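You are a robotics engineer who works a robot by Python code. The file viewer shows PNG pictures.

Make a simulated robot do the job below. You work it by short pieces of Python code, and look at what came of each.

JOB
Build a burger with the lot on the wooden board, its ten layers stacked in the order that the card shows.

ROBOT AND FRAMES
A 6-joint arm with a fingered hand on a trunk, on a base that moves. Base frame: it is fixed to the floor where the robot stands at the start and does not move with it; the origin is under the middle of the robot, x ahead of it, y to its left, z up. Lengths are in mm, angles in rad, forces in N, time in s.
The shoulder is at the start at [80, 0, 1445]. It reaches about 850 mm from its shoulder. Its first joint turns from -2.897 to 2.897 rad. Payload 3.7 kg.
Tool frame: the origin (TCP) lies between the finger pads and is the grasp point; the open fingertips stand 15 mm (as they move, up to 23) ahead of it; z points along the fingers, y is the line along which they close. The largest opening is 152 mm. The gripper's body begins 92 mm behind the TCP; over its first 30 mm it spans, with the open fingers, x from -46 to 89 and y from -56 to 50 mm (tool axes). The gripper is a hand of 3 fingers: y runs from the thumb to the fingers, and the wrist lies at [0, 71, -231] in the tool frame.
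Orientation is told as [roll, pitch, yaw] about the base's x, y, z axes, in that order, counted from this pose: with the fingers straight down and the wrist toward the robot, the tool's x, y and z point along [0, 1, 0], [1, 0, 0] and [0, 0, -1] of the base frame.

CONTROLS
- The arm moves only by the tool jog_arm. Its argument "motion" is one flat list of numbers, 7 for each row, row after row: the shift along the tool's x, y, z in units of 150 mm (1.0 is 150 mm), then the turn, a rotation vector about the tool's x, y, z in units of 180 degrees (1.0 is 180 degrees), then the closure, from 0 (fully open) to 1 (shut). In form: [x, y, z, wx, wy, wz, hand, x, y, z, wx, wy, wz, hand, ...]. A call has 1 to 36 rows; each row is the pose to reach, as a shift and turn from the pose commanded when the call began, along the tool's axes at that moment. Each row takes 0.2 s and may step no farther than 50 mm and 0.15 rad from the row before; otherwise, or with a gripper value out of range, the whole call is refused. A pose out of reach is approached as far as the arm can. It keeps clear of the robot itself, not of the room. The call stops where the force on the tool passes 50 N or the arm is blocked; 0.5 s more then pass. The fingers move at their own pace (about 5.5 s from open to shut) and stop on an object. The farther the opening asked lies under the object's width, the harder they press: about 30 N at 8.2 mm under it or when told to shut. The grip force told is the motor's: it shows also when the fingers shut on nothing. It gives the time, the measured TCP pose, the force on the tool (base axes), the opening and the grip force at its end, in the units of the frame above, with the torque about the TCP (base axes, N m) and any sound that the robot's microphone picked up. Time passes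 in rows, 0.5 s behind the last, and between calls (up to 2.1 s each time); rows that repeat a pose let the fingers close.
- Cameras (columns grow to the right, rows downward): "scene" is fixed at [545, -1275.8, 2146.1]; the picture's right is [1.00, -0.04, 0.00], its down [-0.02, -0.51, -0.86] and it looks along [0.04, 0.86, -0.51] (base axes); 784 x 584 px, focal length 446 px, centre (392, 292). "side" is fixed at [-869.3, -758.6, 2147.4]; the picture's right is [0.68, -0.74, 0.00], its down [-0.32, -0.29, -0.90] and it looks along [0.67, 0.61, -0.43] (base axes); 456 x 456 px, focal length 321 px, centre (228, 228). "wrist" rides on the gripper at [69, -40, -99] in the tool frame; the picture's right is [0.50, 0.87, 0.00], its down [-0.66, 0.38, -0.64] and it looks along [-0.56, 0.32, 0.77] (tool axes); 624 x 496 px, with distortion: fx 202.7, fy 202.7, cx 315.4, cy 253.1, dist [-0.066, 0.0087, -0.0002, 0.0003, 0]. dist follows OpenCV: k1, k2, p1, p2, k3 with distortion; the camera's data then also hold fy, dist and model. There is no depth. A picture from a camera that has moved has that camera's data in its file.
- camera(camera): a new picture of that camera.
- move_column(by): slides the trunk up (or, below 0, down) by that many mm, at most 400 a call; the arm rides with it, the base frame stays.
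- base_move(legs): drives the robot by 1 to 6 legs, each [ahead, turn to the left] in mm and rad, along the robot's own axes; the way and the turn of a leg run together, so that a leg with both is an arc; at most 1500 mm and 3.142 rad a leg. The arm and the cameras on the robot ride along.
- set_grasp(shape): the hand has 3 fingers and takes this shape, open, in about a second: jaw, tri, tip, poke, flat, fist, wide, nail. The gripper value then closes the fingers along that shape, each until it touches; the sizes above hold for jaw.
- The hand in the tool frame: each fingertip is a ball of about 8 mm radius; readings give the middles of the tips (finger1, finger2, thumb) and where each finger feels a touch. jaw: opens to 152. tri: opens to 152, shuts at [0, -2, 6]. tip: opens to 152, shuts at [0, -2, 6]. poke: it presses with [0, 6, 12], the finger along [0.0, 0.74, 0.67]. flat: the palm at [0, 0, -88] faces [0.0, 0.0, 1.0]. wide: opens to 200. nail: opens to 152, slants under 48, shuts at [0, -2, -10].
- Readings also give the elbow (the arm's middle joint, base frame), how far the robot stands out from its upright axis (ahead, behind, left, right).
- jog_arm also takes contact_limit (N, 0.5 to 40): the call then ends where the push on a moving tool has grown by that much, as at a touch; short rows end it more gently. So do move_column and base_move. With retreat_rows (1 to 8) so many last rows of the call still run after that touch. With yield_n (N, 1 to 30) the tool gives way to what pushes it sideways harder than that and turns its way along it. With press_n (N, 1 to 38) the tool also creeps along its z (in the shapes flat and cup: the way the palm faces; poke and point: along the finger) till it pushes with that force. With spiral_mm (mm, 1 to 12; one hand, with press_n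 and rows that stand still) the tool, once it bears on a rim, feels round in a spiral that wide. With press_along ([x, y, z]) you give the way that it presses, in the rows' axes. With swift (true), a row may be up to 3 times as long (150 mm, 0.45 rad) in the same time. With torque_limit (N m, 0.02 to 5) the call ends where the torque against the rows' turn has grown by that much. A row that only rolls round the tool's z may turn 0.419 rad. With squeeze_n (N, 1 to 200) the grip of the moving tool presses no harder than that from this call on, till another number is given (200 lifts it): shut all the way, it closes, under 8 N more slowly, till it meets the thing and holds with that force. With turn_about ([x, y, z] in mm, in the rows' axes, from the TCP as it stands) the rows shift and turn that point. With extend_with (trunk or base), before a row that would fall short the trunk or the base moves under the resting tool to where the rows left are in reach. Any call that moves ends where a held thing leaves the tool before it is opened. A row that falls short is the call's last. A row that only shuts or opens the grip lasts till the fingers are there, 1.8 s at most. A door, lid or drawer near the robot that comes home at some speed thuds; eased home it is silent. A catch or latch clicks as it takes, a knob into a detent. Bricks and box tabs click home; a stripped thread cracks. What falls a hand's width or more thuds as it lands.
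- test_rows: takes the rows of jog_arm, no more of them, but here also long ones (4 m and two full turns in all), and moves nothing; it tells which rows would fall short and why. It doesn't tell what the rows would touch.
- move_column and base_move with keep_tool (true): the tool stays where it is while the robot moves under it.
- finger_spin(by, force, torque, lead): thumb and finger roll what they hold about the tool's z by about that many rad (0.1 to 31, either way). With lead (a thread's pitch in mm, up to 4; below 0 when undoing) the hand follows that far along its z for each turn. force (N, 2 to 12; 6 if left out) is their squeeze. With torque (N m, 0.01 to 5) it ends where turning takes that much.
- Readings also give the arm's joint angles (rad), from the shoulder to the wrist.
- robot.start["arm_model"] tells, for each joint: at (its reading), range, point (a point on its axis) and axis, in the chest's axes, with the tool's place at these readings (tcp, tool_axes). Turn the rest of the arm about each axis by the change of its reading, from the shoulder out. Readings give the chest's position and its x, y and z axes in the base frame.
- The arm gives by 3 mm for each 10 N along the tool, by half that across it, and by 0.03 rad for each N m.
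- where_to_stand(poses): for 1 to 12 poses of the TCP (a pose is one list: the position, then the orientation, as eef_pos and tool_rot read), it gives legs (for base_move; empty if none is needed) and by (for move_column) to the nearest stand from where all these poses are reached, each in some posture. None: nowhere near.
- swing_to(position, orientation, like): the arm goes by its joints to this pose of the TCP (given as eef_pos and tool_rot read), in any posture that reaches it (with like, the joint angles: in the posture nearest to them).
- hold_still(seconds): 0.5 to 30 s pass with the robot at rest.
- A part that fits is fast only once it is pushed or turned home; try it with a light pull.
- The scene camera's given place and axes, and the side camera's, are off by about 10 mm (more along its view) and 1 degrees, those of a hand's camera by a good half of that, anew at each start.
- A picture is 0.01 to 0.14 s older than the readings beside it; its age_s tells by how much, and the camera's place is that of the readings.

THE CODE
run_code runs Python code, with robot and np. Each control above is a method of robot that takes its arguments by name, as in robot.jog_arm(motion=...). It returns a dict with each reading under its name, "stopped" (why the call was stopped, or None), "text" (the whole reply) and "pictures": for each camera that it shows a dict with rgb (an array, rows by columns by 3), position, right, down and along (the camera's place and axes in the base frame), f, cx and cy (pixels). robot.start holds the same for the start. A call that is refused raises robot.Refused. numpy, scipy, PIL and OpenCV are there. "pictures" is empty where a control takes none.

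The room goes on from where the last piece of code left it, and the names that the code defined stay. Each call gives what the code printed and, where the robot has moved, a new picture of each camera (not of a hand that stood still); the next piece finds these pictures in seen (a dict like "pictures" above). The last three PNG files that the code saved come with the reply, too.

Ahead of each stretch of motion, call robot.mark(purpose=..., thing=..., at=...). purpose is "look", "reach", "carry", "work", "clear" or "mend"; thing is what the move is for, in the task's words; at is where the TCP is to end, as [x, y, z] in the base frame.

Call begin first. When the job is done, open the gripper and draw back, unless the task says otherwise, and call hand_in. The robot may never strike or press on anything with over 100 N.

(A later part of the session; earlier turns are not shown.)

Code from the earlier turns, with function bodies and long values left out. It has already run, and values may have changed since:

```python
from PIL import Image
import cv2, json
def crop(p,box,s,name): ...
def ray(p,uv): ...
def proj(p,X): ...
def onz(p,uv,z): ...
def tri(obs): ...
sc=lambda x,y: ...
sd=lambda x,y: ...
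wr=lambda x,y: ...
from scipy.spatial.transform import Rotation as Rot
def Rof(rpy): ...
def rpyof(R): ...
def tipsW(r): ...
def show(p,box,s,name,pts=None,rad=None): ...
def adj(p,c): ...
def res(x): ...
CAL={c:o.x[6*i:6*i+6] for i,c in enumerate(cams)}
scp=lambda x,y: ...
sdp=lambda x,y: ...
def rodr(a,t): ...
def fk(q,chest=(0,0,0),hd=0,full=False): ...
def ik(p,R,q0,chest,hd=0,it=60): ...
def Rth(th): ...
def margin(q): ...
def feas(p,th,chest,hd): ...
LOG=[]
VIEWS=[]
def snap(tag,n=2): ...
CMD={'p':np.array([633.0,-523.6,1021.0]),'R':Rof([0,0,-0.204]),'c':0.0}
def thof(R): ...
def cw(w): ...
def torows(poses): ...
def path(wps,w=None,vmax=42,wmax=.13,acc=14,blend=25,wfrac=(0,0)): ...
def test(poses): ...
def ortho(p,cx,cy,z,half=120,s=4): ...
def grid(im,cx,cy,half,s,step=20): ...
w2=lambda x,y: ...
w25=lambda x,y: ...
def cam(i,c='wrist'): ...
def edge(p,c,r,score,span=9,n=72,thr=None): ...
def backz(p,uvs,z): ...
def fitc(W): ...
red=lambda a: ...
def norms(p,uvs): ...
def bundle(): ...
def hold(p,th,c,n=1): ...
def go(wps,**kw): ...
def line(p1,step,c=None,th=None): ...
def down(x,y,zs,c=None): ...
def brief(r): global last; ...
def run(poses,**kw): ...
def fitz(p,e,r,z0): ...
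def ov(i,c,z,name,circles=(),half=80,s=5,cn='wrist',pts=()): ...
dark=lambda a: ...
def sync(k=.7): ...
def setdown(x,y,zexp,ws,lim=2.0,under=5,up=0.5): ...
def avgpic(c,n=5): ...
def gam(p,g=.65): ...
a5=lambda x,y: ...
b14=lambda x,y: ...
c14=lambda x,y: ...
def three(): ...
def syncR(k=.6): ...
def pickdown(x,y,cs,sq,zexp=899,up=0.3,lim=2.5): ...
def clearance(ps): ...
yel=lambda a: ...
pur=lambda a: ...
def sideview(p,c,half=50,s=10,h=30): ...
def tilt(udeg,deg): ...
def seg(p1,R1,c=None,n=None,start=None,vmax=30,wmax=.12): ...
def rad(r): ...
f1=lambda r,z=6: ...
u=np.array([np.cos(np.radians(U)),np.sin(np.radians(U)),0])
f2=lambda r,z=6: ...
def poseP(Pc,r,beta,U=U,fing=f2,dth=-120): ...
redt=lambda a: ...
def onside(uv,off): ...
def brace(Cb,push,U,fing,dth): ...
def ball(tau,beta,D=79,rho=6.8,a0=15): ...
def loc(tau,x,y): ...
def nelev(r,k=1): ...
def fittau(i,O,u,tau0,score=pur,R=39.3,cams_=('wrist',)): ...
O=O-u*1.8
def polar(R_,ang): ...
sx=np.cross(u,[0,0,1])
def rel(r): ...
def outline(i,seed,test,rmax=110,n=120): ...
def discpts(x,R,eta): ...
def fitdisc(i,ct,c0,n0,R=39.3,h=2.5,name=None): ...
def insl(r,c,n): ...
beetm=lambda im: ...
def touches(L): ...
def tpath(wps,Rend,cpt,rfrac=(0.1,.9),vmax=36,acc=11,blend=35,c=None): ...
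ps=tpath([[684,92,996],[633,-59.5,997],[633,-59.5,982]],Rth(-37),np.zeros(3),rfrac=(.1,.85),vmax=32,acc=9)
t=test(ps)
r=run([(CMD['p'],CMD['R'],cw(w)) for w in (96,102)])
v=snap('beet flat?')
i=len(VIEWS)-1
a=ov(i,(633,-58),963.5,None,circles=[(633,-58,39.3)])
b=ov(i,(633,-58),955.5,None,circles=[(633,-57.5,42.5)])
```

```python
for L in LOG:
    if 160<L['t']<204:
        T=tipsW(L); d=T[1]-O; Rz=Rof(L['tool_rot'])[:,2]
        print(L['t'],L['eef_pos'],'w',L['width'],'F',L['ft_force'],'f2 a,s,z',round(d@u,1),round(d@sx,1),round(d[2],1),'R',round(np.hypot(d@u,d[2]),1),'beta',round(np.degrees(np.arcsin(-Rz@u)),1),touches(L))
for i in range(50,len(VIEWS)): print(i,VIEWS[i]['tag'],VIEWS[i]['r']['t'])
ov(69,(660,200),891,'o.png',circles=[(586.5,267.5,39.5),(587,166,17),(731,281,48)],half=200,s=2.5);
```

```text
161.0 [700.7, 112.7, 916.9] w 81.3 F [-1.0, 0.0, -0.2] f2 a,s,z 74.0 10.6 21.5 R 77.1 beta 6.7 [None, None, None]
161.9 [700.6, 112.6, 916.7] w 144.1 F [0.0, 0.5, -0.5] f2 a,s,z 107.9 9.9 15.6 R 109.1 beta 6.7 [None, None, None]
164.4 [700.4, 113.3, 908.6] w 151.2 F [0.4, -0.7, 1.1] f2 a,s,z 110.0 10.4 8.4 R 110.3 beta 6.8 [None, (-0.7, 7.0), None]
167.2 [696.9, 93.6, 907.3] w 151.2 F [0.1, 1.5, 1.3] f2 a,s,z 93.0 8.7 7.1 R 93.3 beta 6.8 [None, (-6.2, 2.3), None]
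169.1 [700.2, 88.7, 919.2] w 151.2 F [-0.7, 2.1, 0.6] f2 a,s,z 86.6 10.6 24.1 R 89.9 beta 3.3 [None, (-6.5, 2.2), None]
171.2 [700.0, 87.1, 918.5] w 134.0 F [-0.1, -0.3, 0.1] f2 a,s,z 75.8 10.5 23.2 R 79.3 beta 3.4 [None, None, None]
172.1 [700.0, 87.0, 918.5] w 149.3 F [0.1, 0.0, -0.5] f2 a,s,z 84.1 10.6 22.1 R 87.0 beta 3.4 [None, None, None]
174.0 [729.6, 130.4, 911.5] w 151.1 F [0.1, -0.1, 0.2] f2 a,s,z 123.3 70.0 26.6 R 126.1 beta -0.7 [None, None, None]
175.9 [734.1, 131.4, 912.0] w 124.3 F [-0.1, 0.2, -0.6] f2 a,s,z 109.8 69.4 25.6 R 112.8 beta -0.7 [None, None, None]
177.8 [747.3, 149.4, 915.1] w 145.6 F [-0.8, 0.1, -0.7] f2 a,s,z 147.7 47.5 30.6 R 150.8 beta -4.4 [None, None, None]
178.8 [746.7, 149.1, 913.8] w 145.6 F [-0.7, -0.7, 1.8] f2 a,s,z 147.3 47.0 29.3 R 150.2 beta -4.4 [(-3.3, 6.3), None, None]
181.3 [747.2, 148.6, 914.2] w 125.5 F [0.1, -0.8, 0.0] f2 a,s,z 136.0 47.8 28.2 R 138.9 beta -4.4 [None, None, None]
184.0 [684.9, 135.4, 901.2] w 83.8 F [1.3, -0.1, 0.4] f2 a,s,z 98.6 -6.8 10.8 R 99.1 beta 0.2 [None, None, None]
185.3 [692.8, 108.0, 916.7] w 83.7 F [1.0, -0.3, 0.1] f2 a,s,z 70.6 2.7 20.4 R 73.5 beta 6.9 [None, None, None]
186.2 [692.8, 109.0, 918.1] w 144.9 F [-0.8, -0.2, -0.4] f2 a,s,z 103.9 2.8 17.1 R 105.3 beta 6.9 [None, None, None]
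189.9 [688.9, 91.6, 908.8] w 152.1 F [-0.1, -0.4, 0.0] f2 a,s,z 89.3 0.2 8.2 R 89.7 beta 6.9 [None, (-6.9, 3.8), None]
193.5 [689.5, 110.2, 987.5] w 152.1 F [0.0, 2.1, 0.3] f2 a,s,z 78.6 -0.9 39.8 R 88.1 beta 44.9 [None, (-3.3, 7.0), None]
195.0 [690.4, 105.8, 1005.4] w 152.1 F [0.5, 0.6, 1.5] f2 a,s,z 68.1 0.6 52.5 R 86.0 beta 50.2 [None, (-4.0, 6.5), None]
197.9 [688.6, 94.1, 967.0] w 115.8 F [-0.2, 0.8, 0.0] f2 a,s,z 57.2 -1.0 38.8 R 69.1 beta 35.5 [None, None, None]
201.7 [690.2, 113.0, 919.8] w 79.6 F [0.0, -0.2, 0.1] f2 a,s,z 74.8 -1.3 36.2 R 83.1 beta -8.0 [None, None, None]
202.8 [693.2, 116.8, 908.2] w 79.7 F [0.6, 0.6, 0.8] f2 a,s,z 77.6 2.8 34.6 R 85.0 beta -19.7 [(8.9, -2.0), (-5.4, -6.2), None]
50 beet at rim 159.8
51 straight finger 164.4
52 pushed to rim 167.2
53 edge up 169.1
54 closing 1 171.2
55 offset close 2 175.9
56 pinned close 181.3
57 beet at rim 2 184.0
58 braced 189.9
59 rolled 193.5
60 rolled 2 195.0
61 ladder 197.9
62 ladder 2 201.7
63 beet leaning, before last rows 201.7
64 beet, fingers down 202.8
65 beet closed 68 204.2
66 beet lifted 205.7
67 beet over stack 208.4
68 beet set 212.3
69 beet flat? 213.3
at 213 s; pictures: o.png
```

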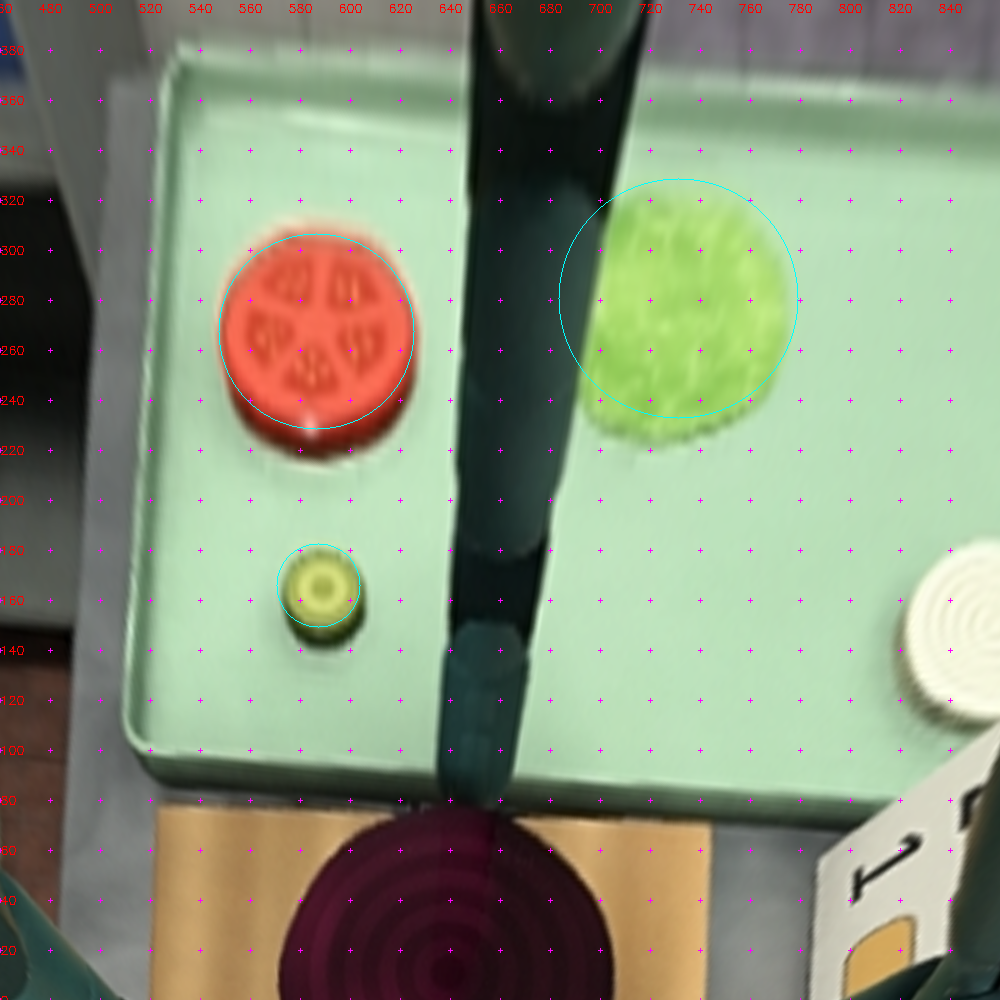

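```python
fth=lambda r: np.array([0,-r,6.])
def rpy(R):
    R0_=np.array([[0,1,0],[1,0,0],[0,0,-1.]]).T
    return Rot.from_matrix(R@R0_.T).as_euler('xyz')
print(rpy(Rof(last['tool_rot'])),last['tool_rot'])
def keyposes(O_,U_,fing,dth):
    u_=np.array([np.cos(np.radians(U_)),np.sin(np.radians(U_)),0]); out=[]
    for a,z,r_,b in [(110,20,84,7),(87,8,84,7),(84,22,84,28),(78,40,84,45),(68,52,84,50),(73,30,84,35),(60,37,47.5,16),(76,35,47.5,-20)]:
        p,R=poseP(O_+u_*a+[0,0,z],r_,b,U_,fing,dth); out.append((p,R,0))
    return out
for nm,O_,U_,fing,dth in [('thumb -x',np.array([526,271,884.3]),-3.4,fth,0),('f1 +y',np.array([592,355,884.3]),-93.4,f1,120)]:
    ps=[(CMD['p']+[0,0,25],CMD['R'],0)]+keyposes(O_,U_,fing,dth); print(nm); test(ps)
```

```text
[0.   0.   2.49] [0.002, 0.001, 2.494]
thumb -x
test: would fall short: row 6 (row 6: joint 5 at its end (1 is at the shoulder); short by 4.0 mm and 0.017 rad; another posture of the arm reaches the last pose; with extend_with the robot looks for a place from which the rows are in reach)
fingertips at the last pose, as now bent (base frame): [[527.0, 220.0, 893.0], [533.0, 322.0, 893.0], [613.0, 266.0, 923.0]]
f1 +y
test: every row is in reach
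fingertips at the last pose, as now bent (base frame): [[587.0, 268.0, 923.0], [541.0, 354.0, 893.0], [643.0, 348.0, 893.0]]
at 213 s; pictures: scene, wrist, side
```

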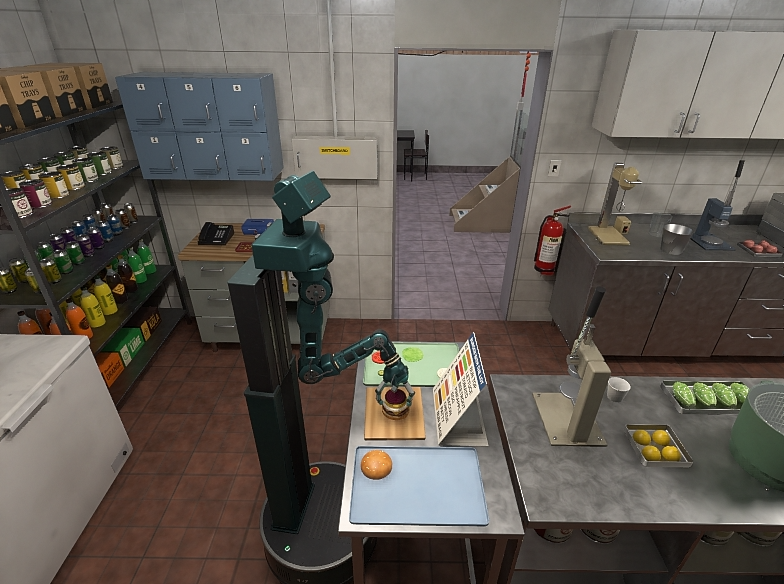

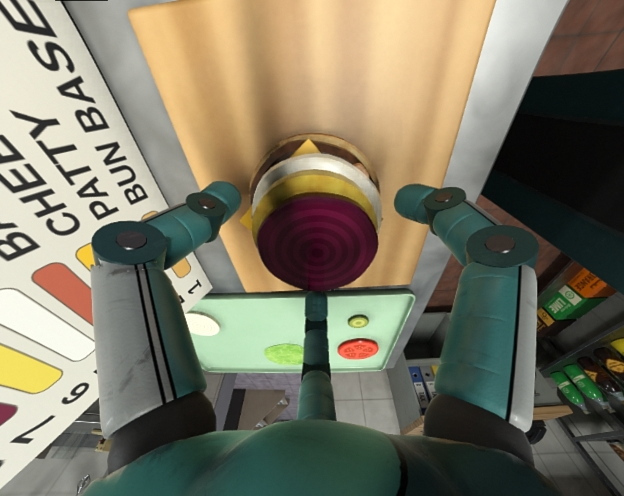

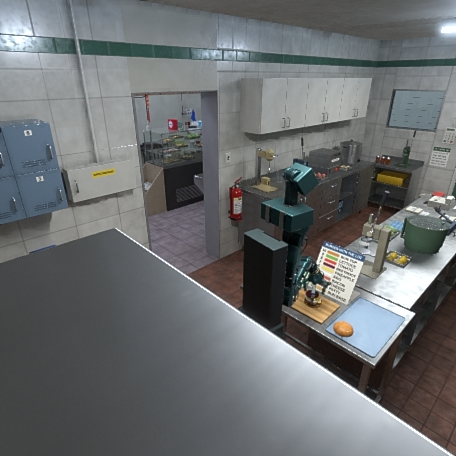

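```python
R=CMD['R']; c0=CMD['c']
robot.mark(purpose='work',thing='beetroot',at=[633,-70.3,971.3])
r=run([(np.array(p),R,c0) for p in ([633.2,-61.5,971],[633.3,-65,971.3],[633.4,-68.5,971.3],[633.5,-70.3,971.3])],contact_limit=3)
v=snap('beet nudged'); i=len(VIEWS)-1
a=ov(i,(633,-58),963.5,None,circles=[(633,-58,39.3)]); b=ov(i,(633,-58),955.5,None,circles=[(633,-57.5,42.5)]); Image.fromarray(np.hstack([a,b])).save('o.png')
```

```text
{'stopped': None, 't': 214.6, 'eef_pos': [632.2, -71.5, 971.8], 'tool_rot': [0.002, 0.001, 2.494], 'ft_force': [-0.1, 0.7, -0.6], 'torque': [0.01, -0.02, 0.03], 'width': 100.1, 'grip_force': 0.1, 'fingertips': [[50.8, 29.3, 6.2], [-51.6, 29.4, 6.0], [0.0, -59.0, 6.1]], 'joint angles': [-0.29, -0.227, 0.0, 2.29, -0.449, -1.513, -2.51], 'chest position': [293.7, -30.6, 1449.6]}
rows 4 err [-1.3 -1.2  0.5]
view 70 beet nudged
at 215 s; pictures: scene, wrist, side, o.png
```

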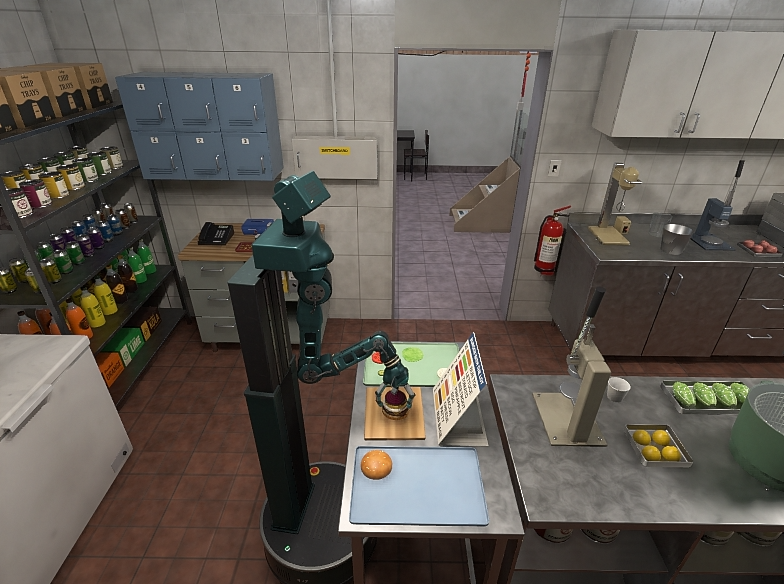

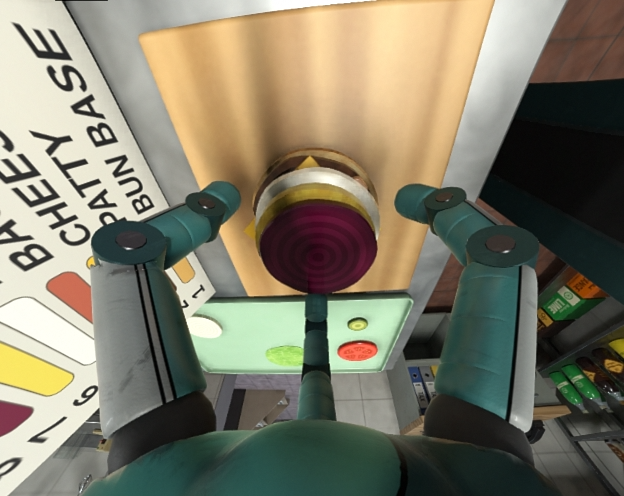

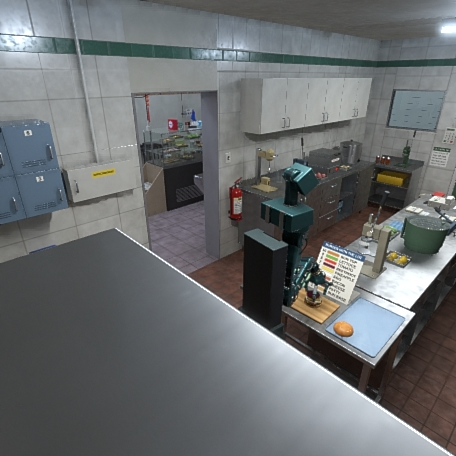

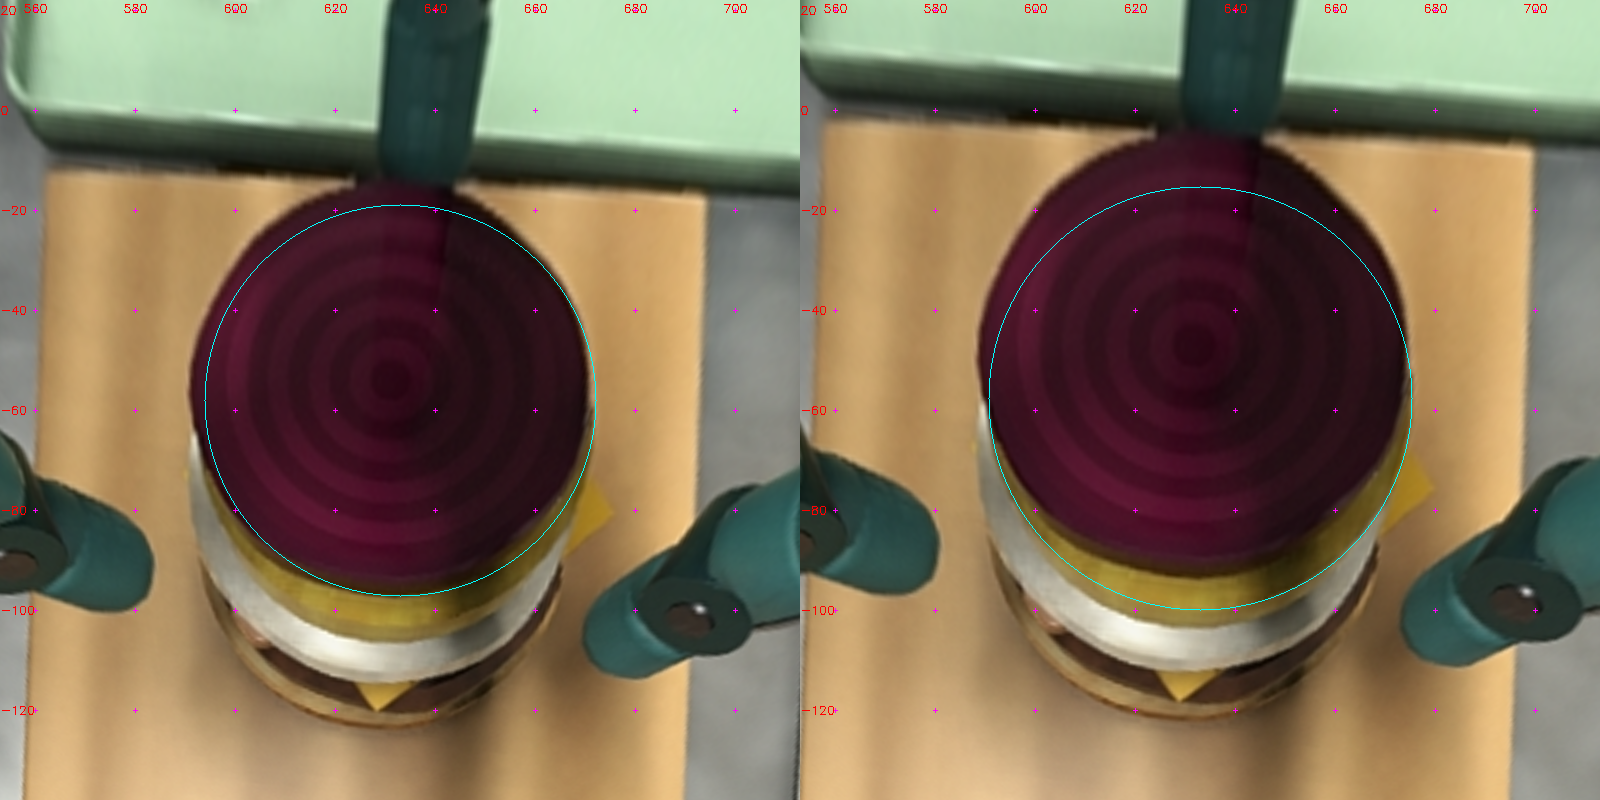

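```python
ims=[]
for i in (57,69,70):
    im=np.asarray(VIEWS[i]['wrist']['rgb'],float)[140:340,236:396]; ims.append(cv2.resize((255*(im/255)**.55).astype(np.uint8),None,fx=4,fy=4,interpolation=cv2.INTER_CUBIC))
    print(i,VIEWS[i]['r']['eef_pos'],rad(VIEWS[i]['r']))
Image.fromarray(np.hstack(ims)).save('o.png')
```

```text
57 [684.9, 135.4, 901.2] [49.9 50.2 50.7]
69 [633.6, -60.2, 970.2] [58.6 58.3 59. ]
70 [632.2, -71.5, 971.8] [58.6 59.4 59. ]
at 215 s; pictures: o.png
```

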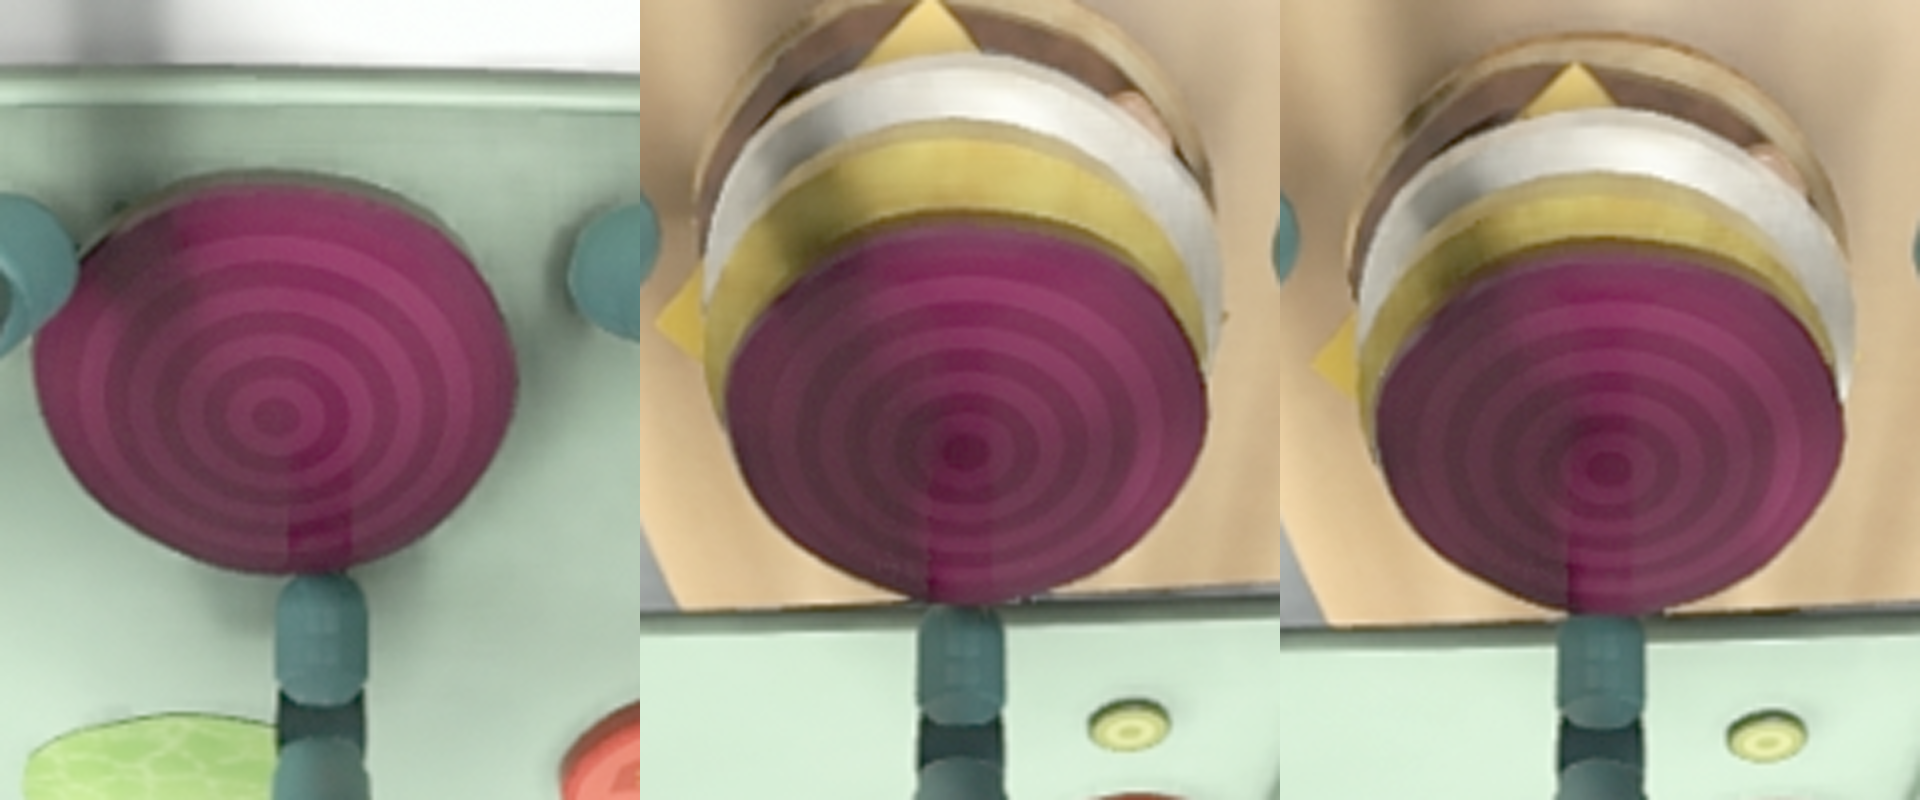

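```python
robot.mark(purpose='clear',thing='beetroot',at=[633,-62,1002])
r=run([(np.array([633,-65,972.]),CMD['R'],0),(np.array([633,-62,975.]),CMD['R'],0)])
r=brief(robot.move_column(by=27)); CMD['p']=CMD['p']+[0,0,27]; sync(.4)
UT=-3.4; uT=np.array([np.cos(np.radians(UT)),np.sin(np.radians(UT)),0]); CT=np.array([586.5,266,884.3])
p1,R1=poseP(CT+uT*54+[0,0,34],84,7,UT,fth,0)
ps=tpath([[612,40,1000],p1+[0,0,22],p1],R1,np.zeros(3),rfrac=(.15,.95),vmax=44,acc=14,blend=40); print(clearance(ps))
t=test(ps+keyposes(np.array([524,271,884.3]),-3.4,fth,0)); print(len(ps),p1)
```

```text
{'stopped': None, 't': 215.5, 'eef_pos': [630.8, -62.0, 975.7], 'tool_rot': [0.002, 0.003, 2.494], 'ft_force': [-0.1, -0.2, -0.7], 'torque': [0.0, -0.01, -0.01], 'width': 142.8, 'grip_force': 0.1, 'fingertips': [[72.2, 41.7, 5.5], [-71.9, 41.9, 6.1], [-0.1, -83.0, 6.0]], 'joint angles': [-0.333, -0.222, 0.0, 2.302, -0.471, -1.545, -2.484], 'chest position': [293.7, -30.7, 1449.6]}
rows 2 err [-2.2  0.   0.7]
{'stopped': None, 't': 216.6, 'eef_pos': [631.6, -62.8, 1002.4], 'tool_rot': [0.002, 0.001, 2.494], 'ft_force': [0.1, -0.2, -0.2], 'torque': [0.01, 0.0, -0.03], 'width': 150.7, 'grip_force': 0.0, 'fingertips': [[73.2, 41.9, 6.0], [-73.3, 42.0, 5.4], [-0.3, -83.4, 6.3]], 'joint angles': [-0.332, -0.222, 0.0, 2.3, -0.471, -1.545, -2.484], 'chest position': [293.1, -28.3, 1476.6]}
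Traceback (most recent call last):
  File "code99", line 6, in <module>
    ps=tpath([[612,40,1000],p1+[0,0,22],p1],R1,np.zeros(3),rfrac=(.15,.95),vmax=44,acc=14,blend=40); print(clearance(ps))
                                                                                                           ~~~~~~~~~^^^^
  File "code46", line 7, in clearance
    def clearance(ps): return min((round(float(CT.query(p+R@np.array(s))[0]-ra),1),k,j) for k,(p,R,c) in enumerate(ps) for j,(s,ra) in enumerate(SPH))
                              ~~~^^^^^^^^^^^^^^^^^^^^^^^^^^^^^^^^^^^^^^^^^^^^^^^^^^^^^^^^^^^^^^^^^^^^^^^^^^^^^^^^^^^^^^^^^^^^^^^^^^^^^^^^^^^^^^^^^^^^^
  File "code46", line 7, in <genexpr>
    def clearance(ps): return min((round(float(CT.query(p+R@np.array(s))[0]-ra),1),k,j) for k,(p,R,c) in enumerate(ps) for j,(s,ra) in enumerate(SPH))
                                               ^^^^^^^^
AttributeError: 'numpy.ndarray' object has no attribute 'query'
at 217 s; pictures: scene, wrist, side
```

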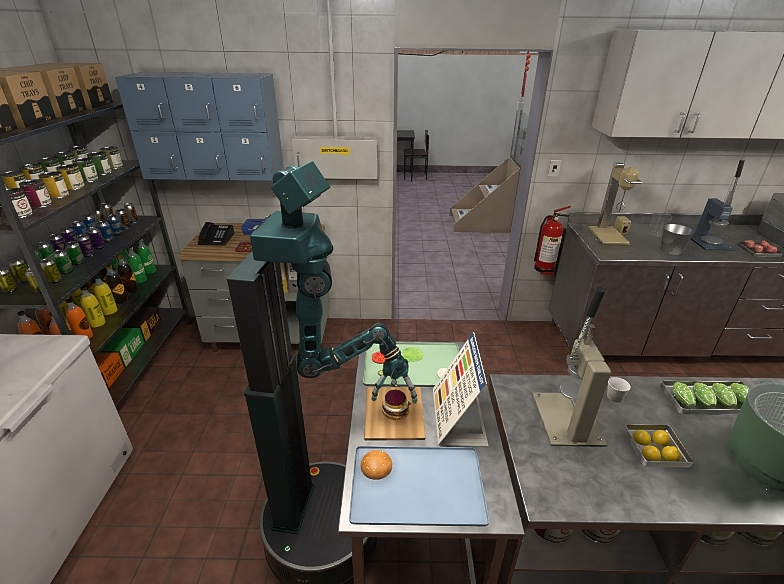

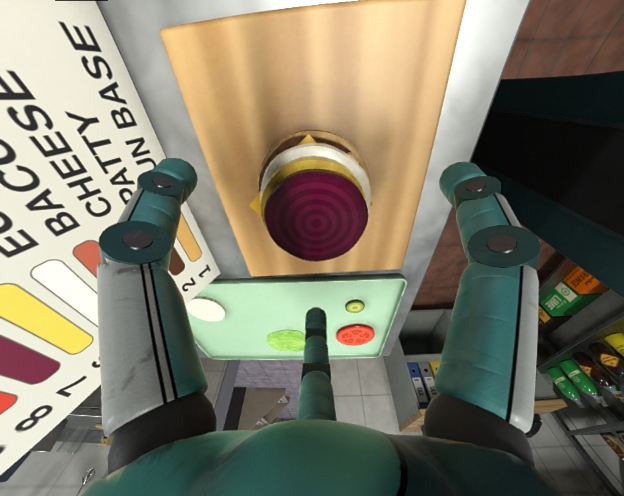

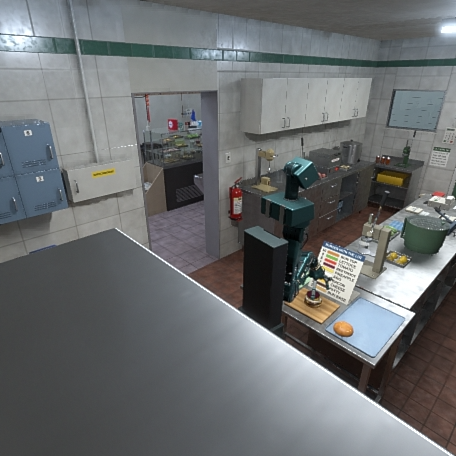

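```python
from scipy.spatial import cKDTree
TOM=np.array([586.5,266,884.3])
A_=np.array([777,-218,880.]); B_=np.array([792,66,880.]); D_=np.array([135,-7,294.])
CT=cKDTree([A_+(B_-A_)*a+D_*b for a in np.linspace(0,1,60) for b in np.linspace(0,1,60)])
v=snap('stack with beet')
ps=tpath([[612,40,1000],p1+[0,0,22],p1],R1,np.zeros(3),rfrac=(.15,.95),vmax=44,acc=14,blend=40); print(clearance(ps))
t=test(ps+keyposes(np.array([524,271,884.3]),-3.4,fth,0)); print(len(ps),p1)
for p,R,_ in ps: print(p.round(0),[(p+R@np.array(t)).round(0).tolist() for t in last['fingertips']])
```

```text
view 71 stack with beet
(115.0, 0, 15)
test: every row is in reach
fingertips at the last pose, as now bent (base frame): [[512.0, 199.0, 889.0], [520.0, 344.0, 889.0], [634.0, 264.0, 932.0]]
11 [557.91 267.7  934.49]
[ 631.  -53. 1002.] [[553.0, -86.0, 996.0], [641.0, 31.0, 997.0], [697.0, -103.0, 996.0]]
[ 626.  -30. 1001.] [[548.0, -63.0, 995.0], [637.0, 54.0, 996.0], [693.0, -80.0, 995.0]]
[ 619.    7. 1001.] [[542.0, -29.0, 995.0], [626.0, 91.0, 995.0], [687.0, -41.0, 994.0]]
[610.  49. 997.] [[537.0, 7.0, 993.0], [610.0, 134.0, 992.0], [682.0, 8.0, 989.0]]
[600.  91. 990.] [[531.0, 42.0, 987.0], [592.0, 175.0, 986.0], [675.0, 56.0, 980.0]]
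[590. 133. 982.] [[526.0, 78.0, 980.0], [575.0, 216.0, 979.0], [668.0, 105.0, 971.0]]
[580. 174. 974.] [[521.0, 114.0, 972.0], [558.0, 256.0, 972.0], [660.0, 154.0, 961.0]]
[570. 216. 966.] [[516.0, 151.0, 965.0], [541.0, 295.0, 965.0], [651.0, 202.0, 952.0]]
[562. 251. 958.] [[513.0, 182.0, 957.0], [526.0, 328.0, 958.0], [644.0, 244.0, 942.0]]
[558. 268. 944.] [[511.0, 197.0, 943.0], [520.0, 343.0, 944.0], [640.0, 263.0, 928.0]]
[558. 268. 934.] [[511.0, 197.0, 934.0], [520.0, 343.0, 934.0], [640.0, 263.0, 918.0]]
at 217 s; pictures: scene, wrist, side
```

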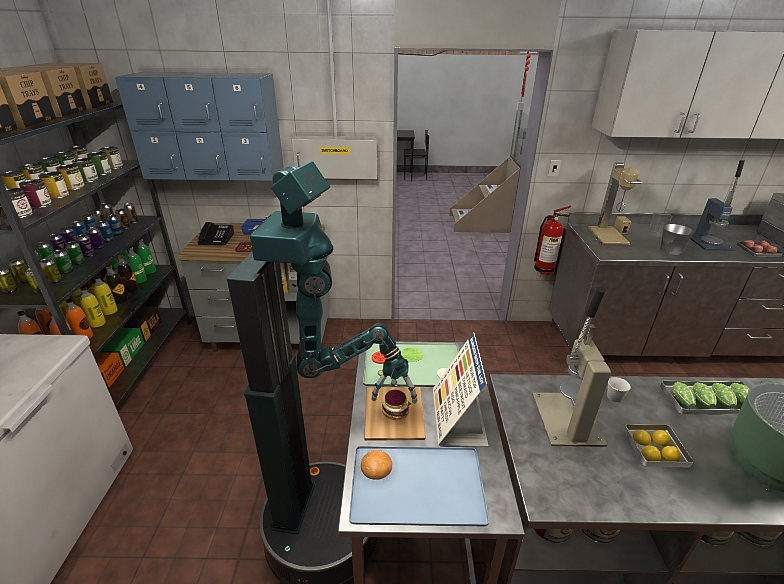

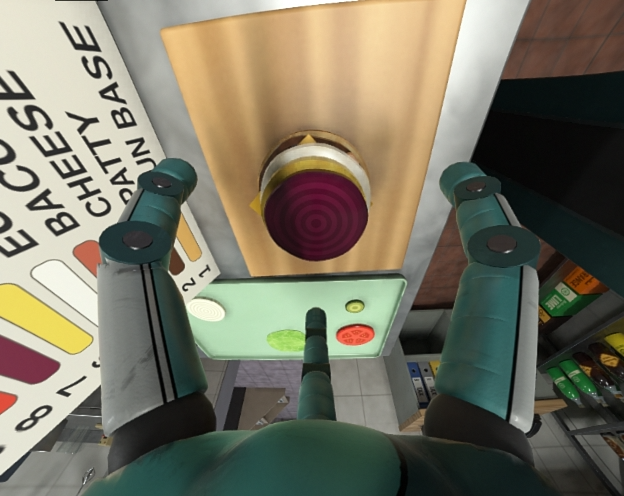

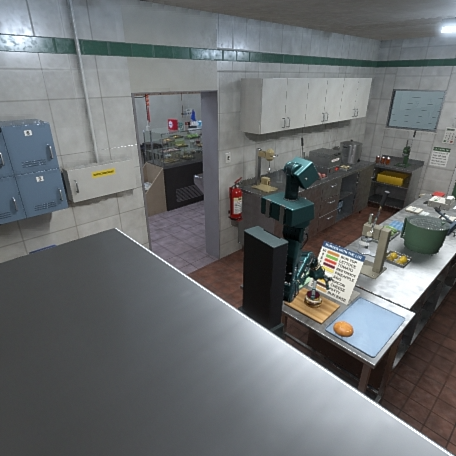

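```python
p1,R1=poseP(TOM+uT*54+[0,0,24],84,7,UT,fth,0)
ps=tpath([[612,40,1000],p1+[0,0,30],p1],R1,np.zeros(3),rfrac=(.15,.95),vmax=44,acc=14,blend=40)
robot.mark(purpose='reach',thing='tomato',at=(p1-[0,0,16]).round(1).tolist())
r=run(ps); print(tipsW(r))
v=snap('over tomato',3); i=len(VIEWS)-1
ov(i,(580,266),890.8,'o.png',circles=[(586.5,266,39.5)],half=90,s=6,pts=tipsW(r));
Image.fromarray(v['wrist']['rgb'][100:340,130:450]).resize((1280,960),Image.BICUBIC).save('w.png')
```

```text
{'stopped': None, 't': 219.5, 'eef_pos': [557.6, 267.4, 923.8], 'tool_rot': [0.003, -0.12, 3.08], 'ft_force': [-0.5, -0.4, -0.5], 'torque': [-0.01, -0.01, -0.01], 'width': 150.7, 'grip_force': 0.0, 'fingertips': [[73.2, 41.9, 6.0], [-73.3, 42.0, 5.4], [-0.3, -83.4, 6.3]], 'joint angles': [-1.351, 0.141, 0.0, 1.632, -0.538, -1.552, -1.984], 'chest position': [293.1, -28.2, 1476.6]}
rows 12 err [-0.31 -0.3  -0.69]
[[510.88 196.92 923.08]
 [519.82 343.15 923.25]
 [639.51 262.63 907.56]]
view 72 over tomato
at 219 s; pictures: scene, wrist, side, o.png, w.png
```

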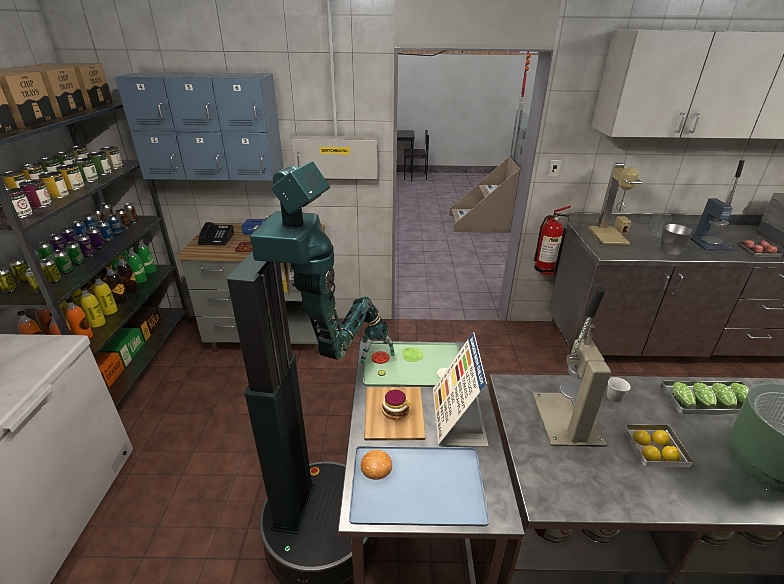

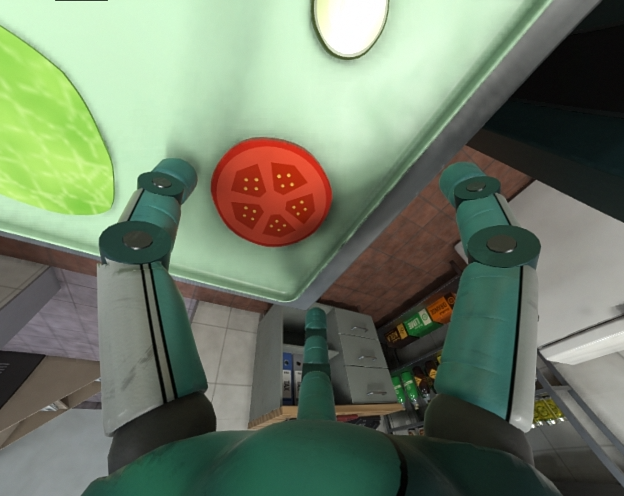

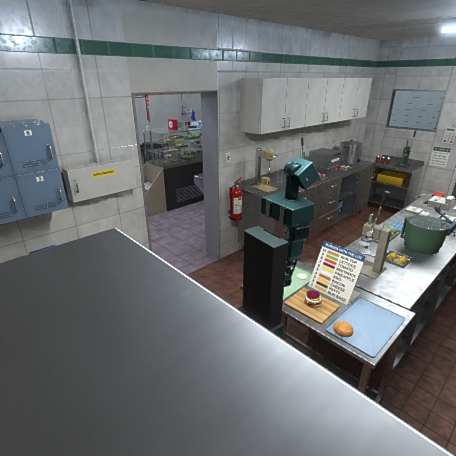

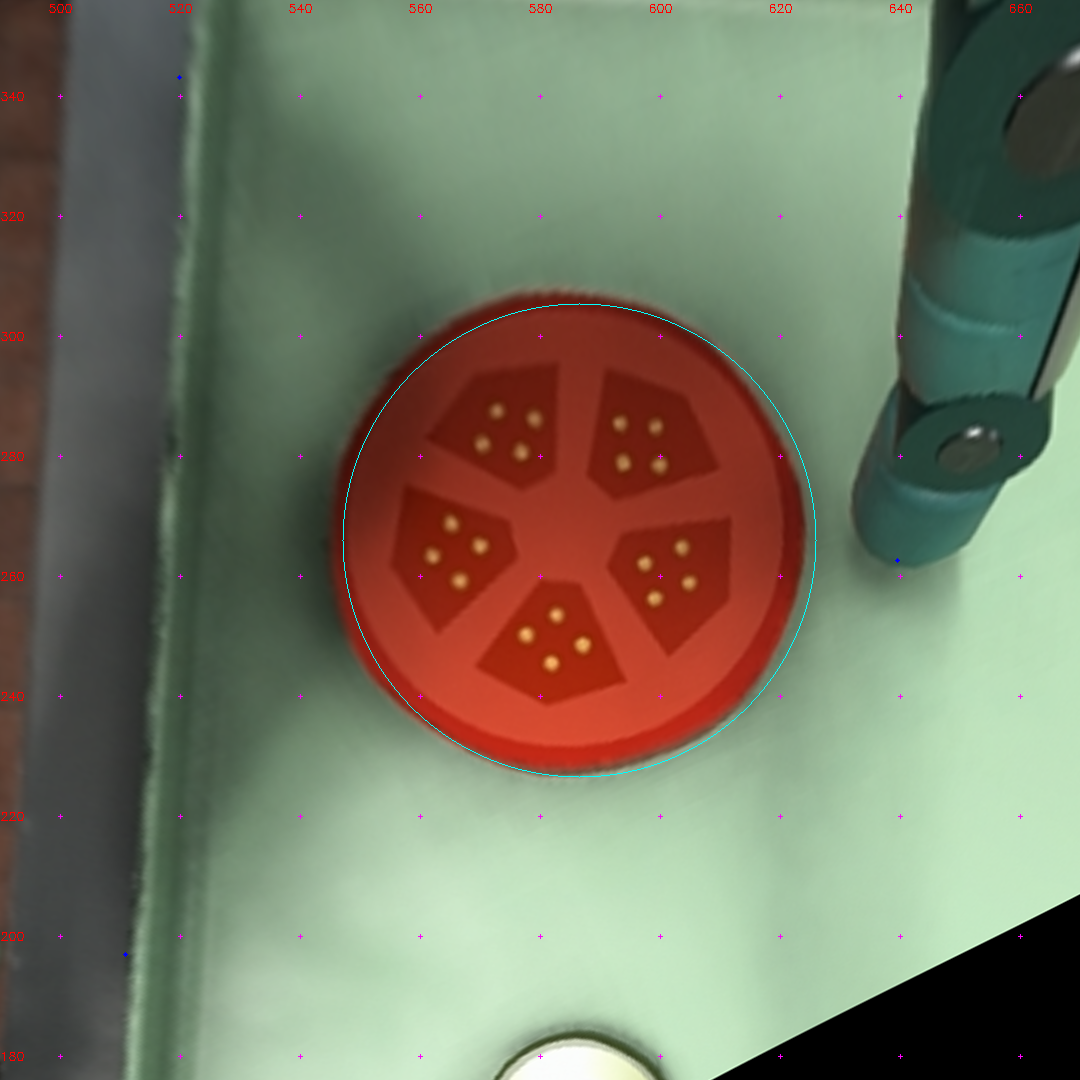

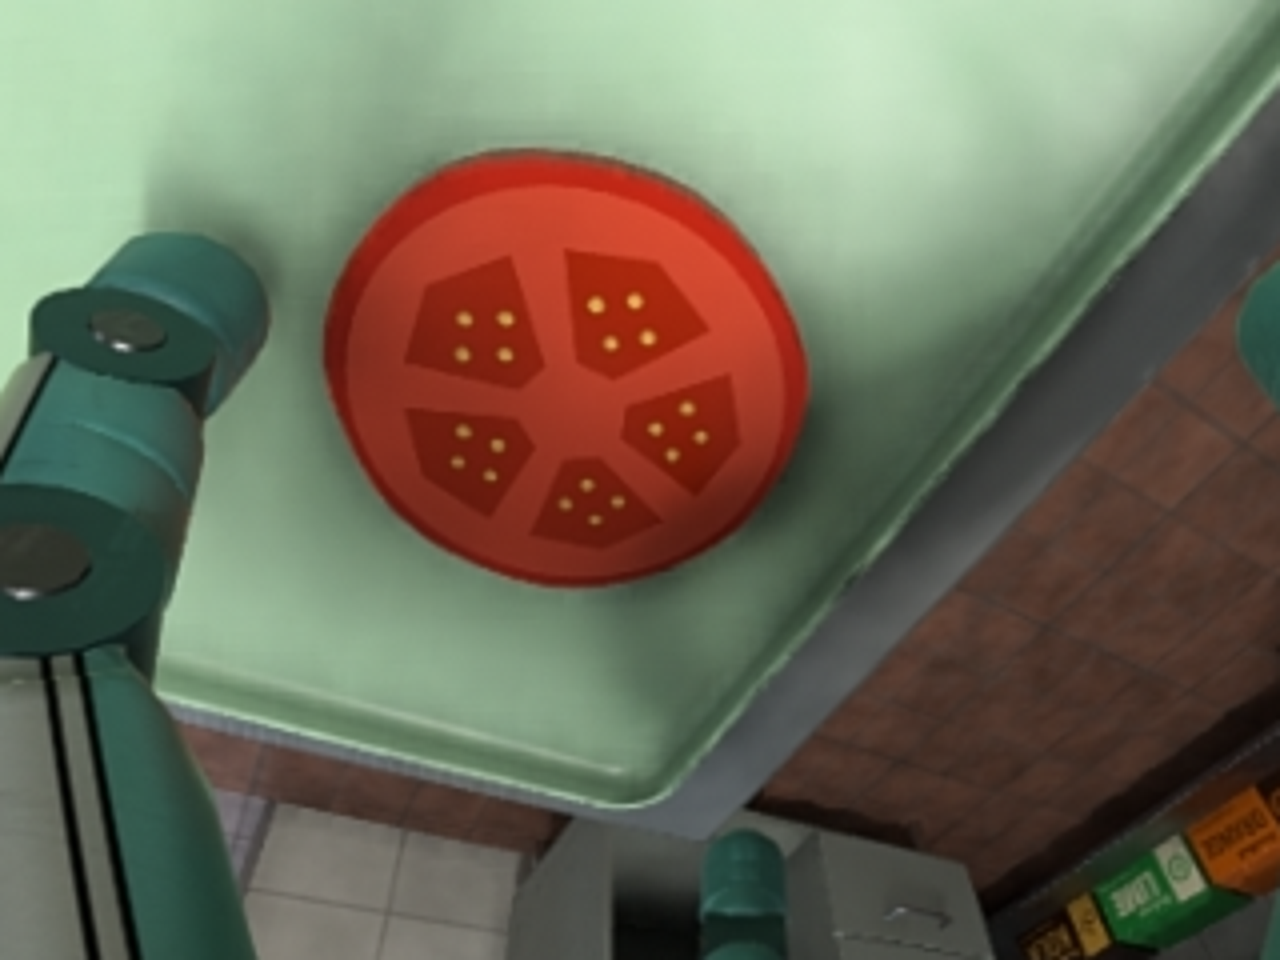

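```python
a=ov(58,(690,125),887.5,None,half=60,s=6,pts=tipsW(VIEWS[58]['r'])); b=ov(72,(565,266),887.5,None,half=60,s=6)
Image.fromarray(np.hstack([a,b])).save('o.png')
ims=[]
for i in (58,72):
    p=cam(i); im=cv2.resize(np.asarray(p['rgb']),None,fx=3,fy=3,interpolation=cv2.INTER_CUBIC)
    S_=np.random.default_rng(0).normal(size=(800,3)); S_/=np.linalg.norm(S_,axis=1)[:,None]
    for t in tipsW(VIEWS[i]['r']):
        cv2.polylines(im,[cv2.convexHull((proj(p,t+7.5*S_)*3+1).astype(np.int32))],True,(255,255,0),1)
    ims.append(im[350:1050,350:1550])
Image.fromarray(np.vstack(ims)).save('w.png'); print(tipsW(VIEWS[58]['r']),CAL)
```

```text
[[613.69  53.46 907.11]
 [694.62 175.8  892.58]
 [759.34  43.69 908.39]] {'scene': array([ 0.31, -7.22, -5.48, -0.  ,  0.01, -0.  ]), 'side': array([-1.82, -1.87,  6.7 , -0.  , -0.  , -0.  ]), 'wrist': array([-0.64, -0.39,  3.53, -0.  ,  0.  , -0.01])}
at 219 s; pictures: o.png, w.png
```

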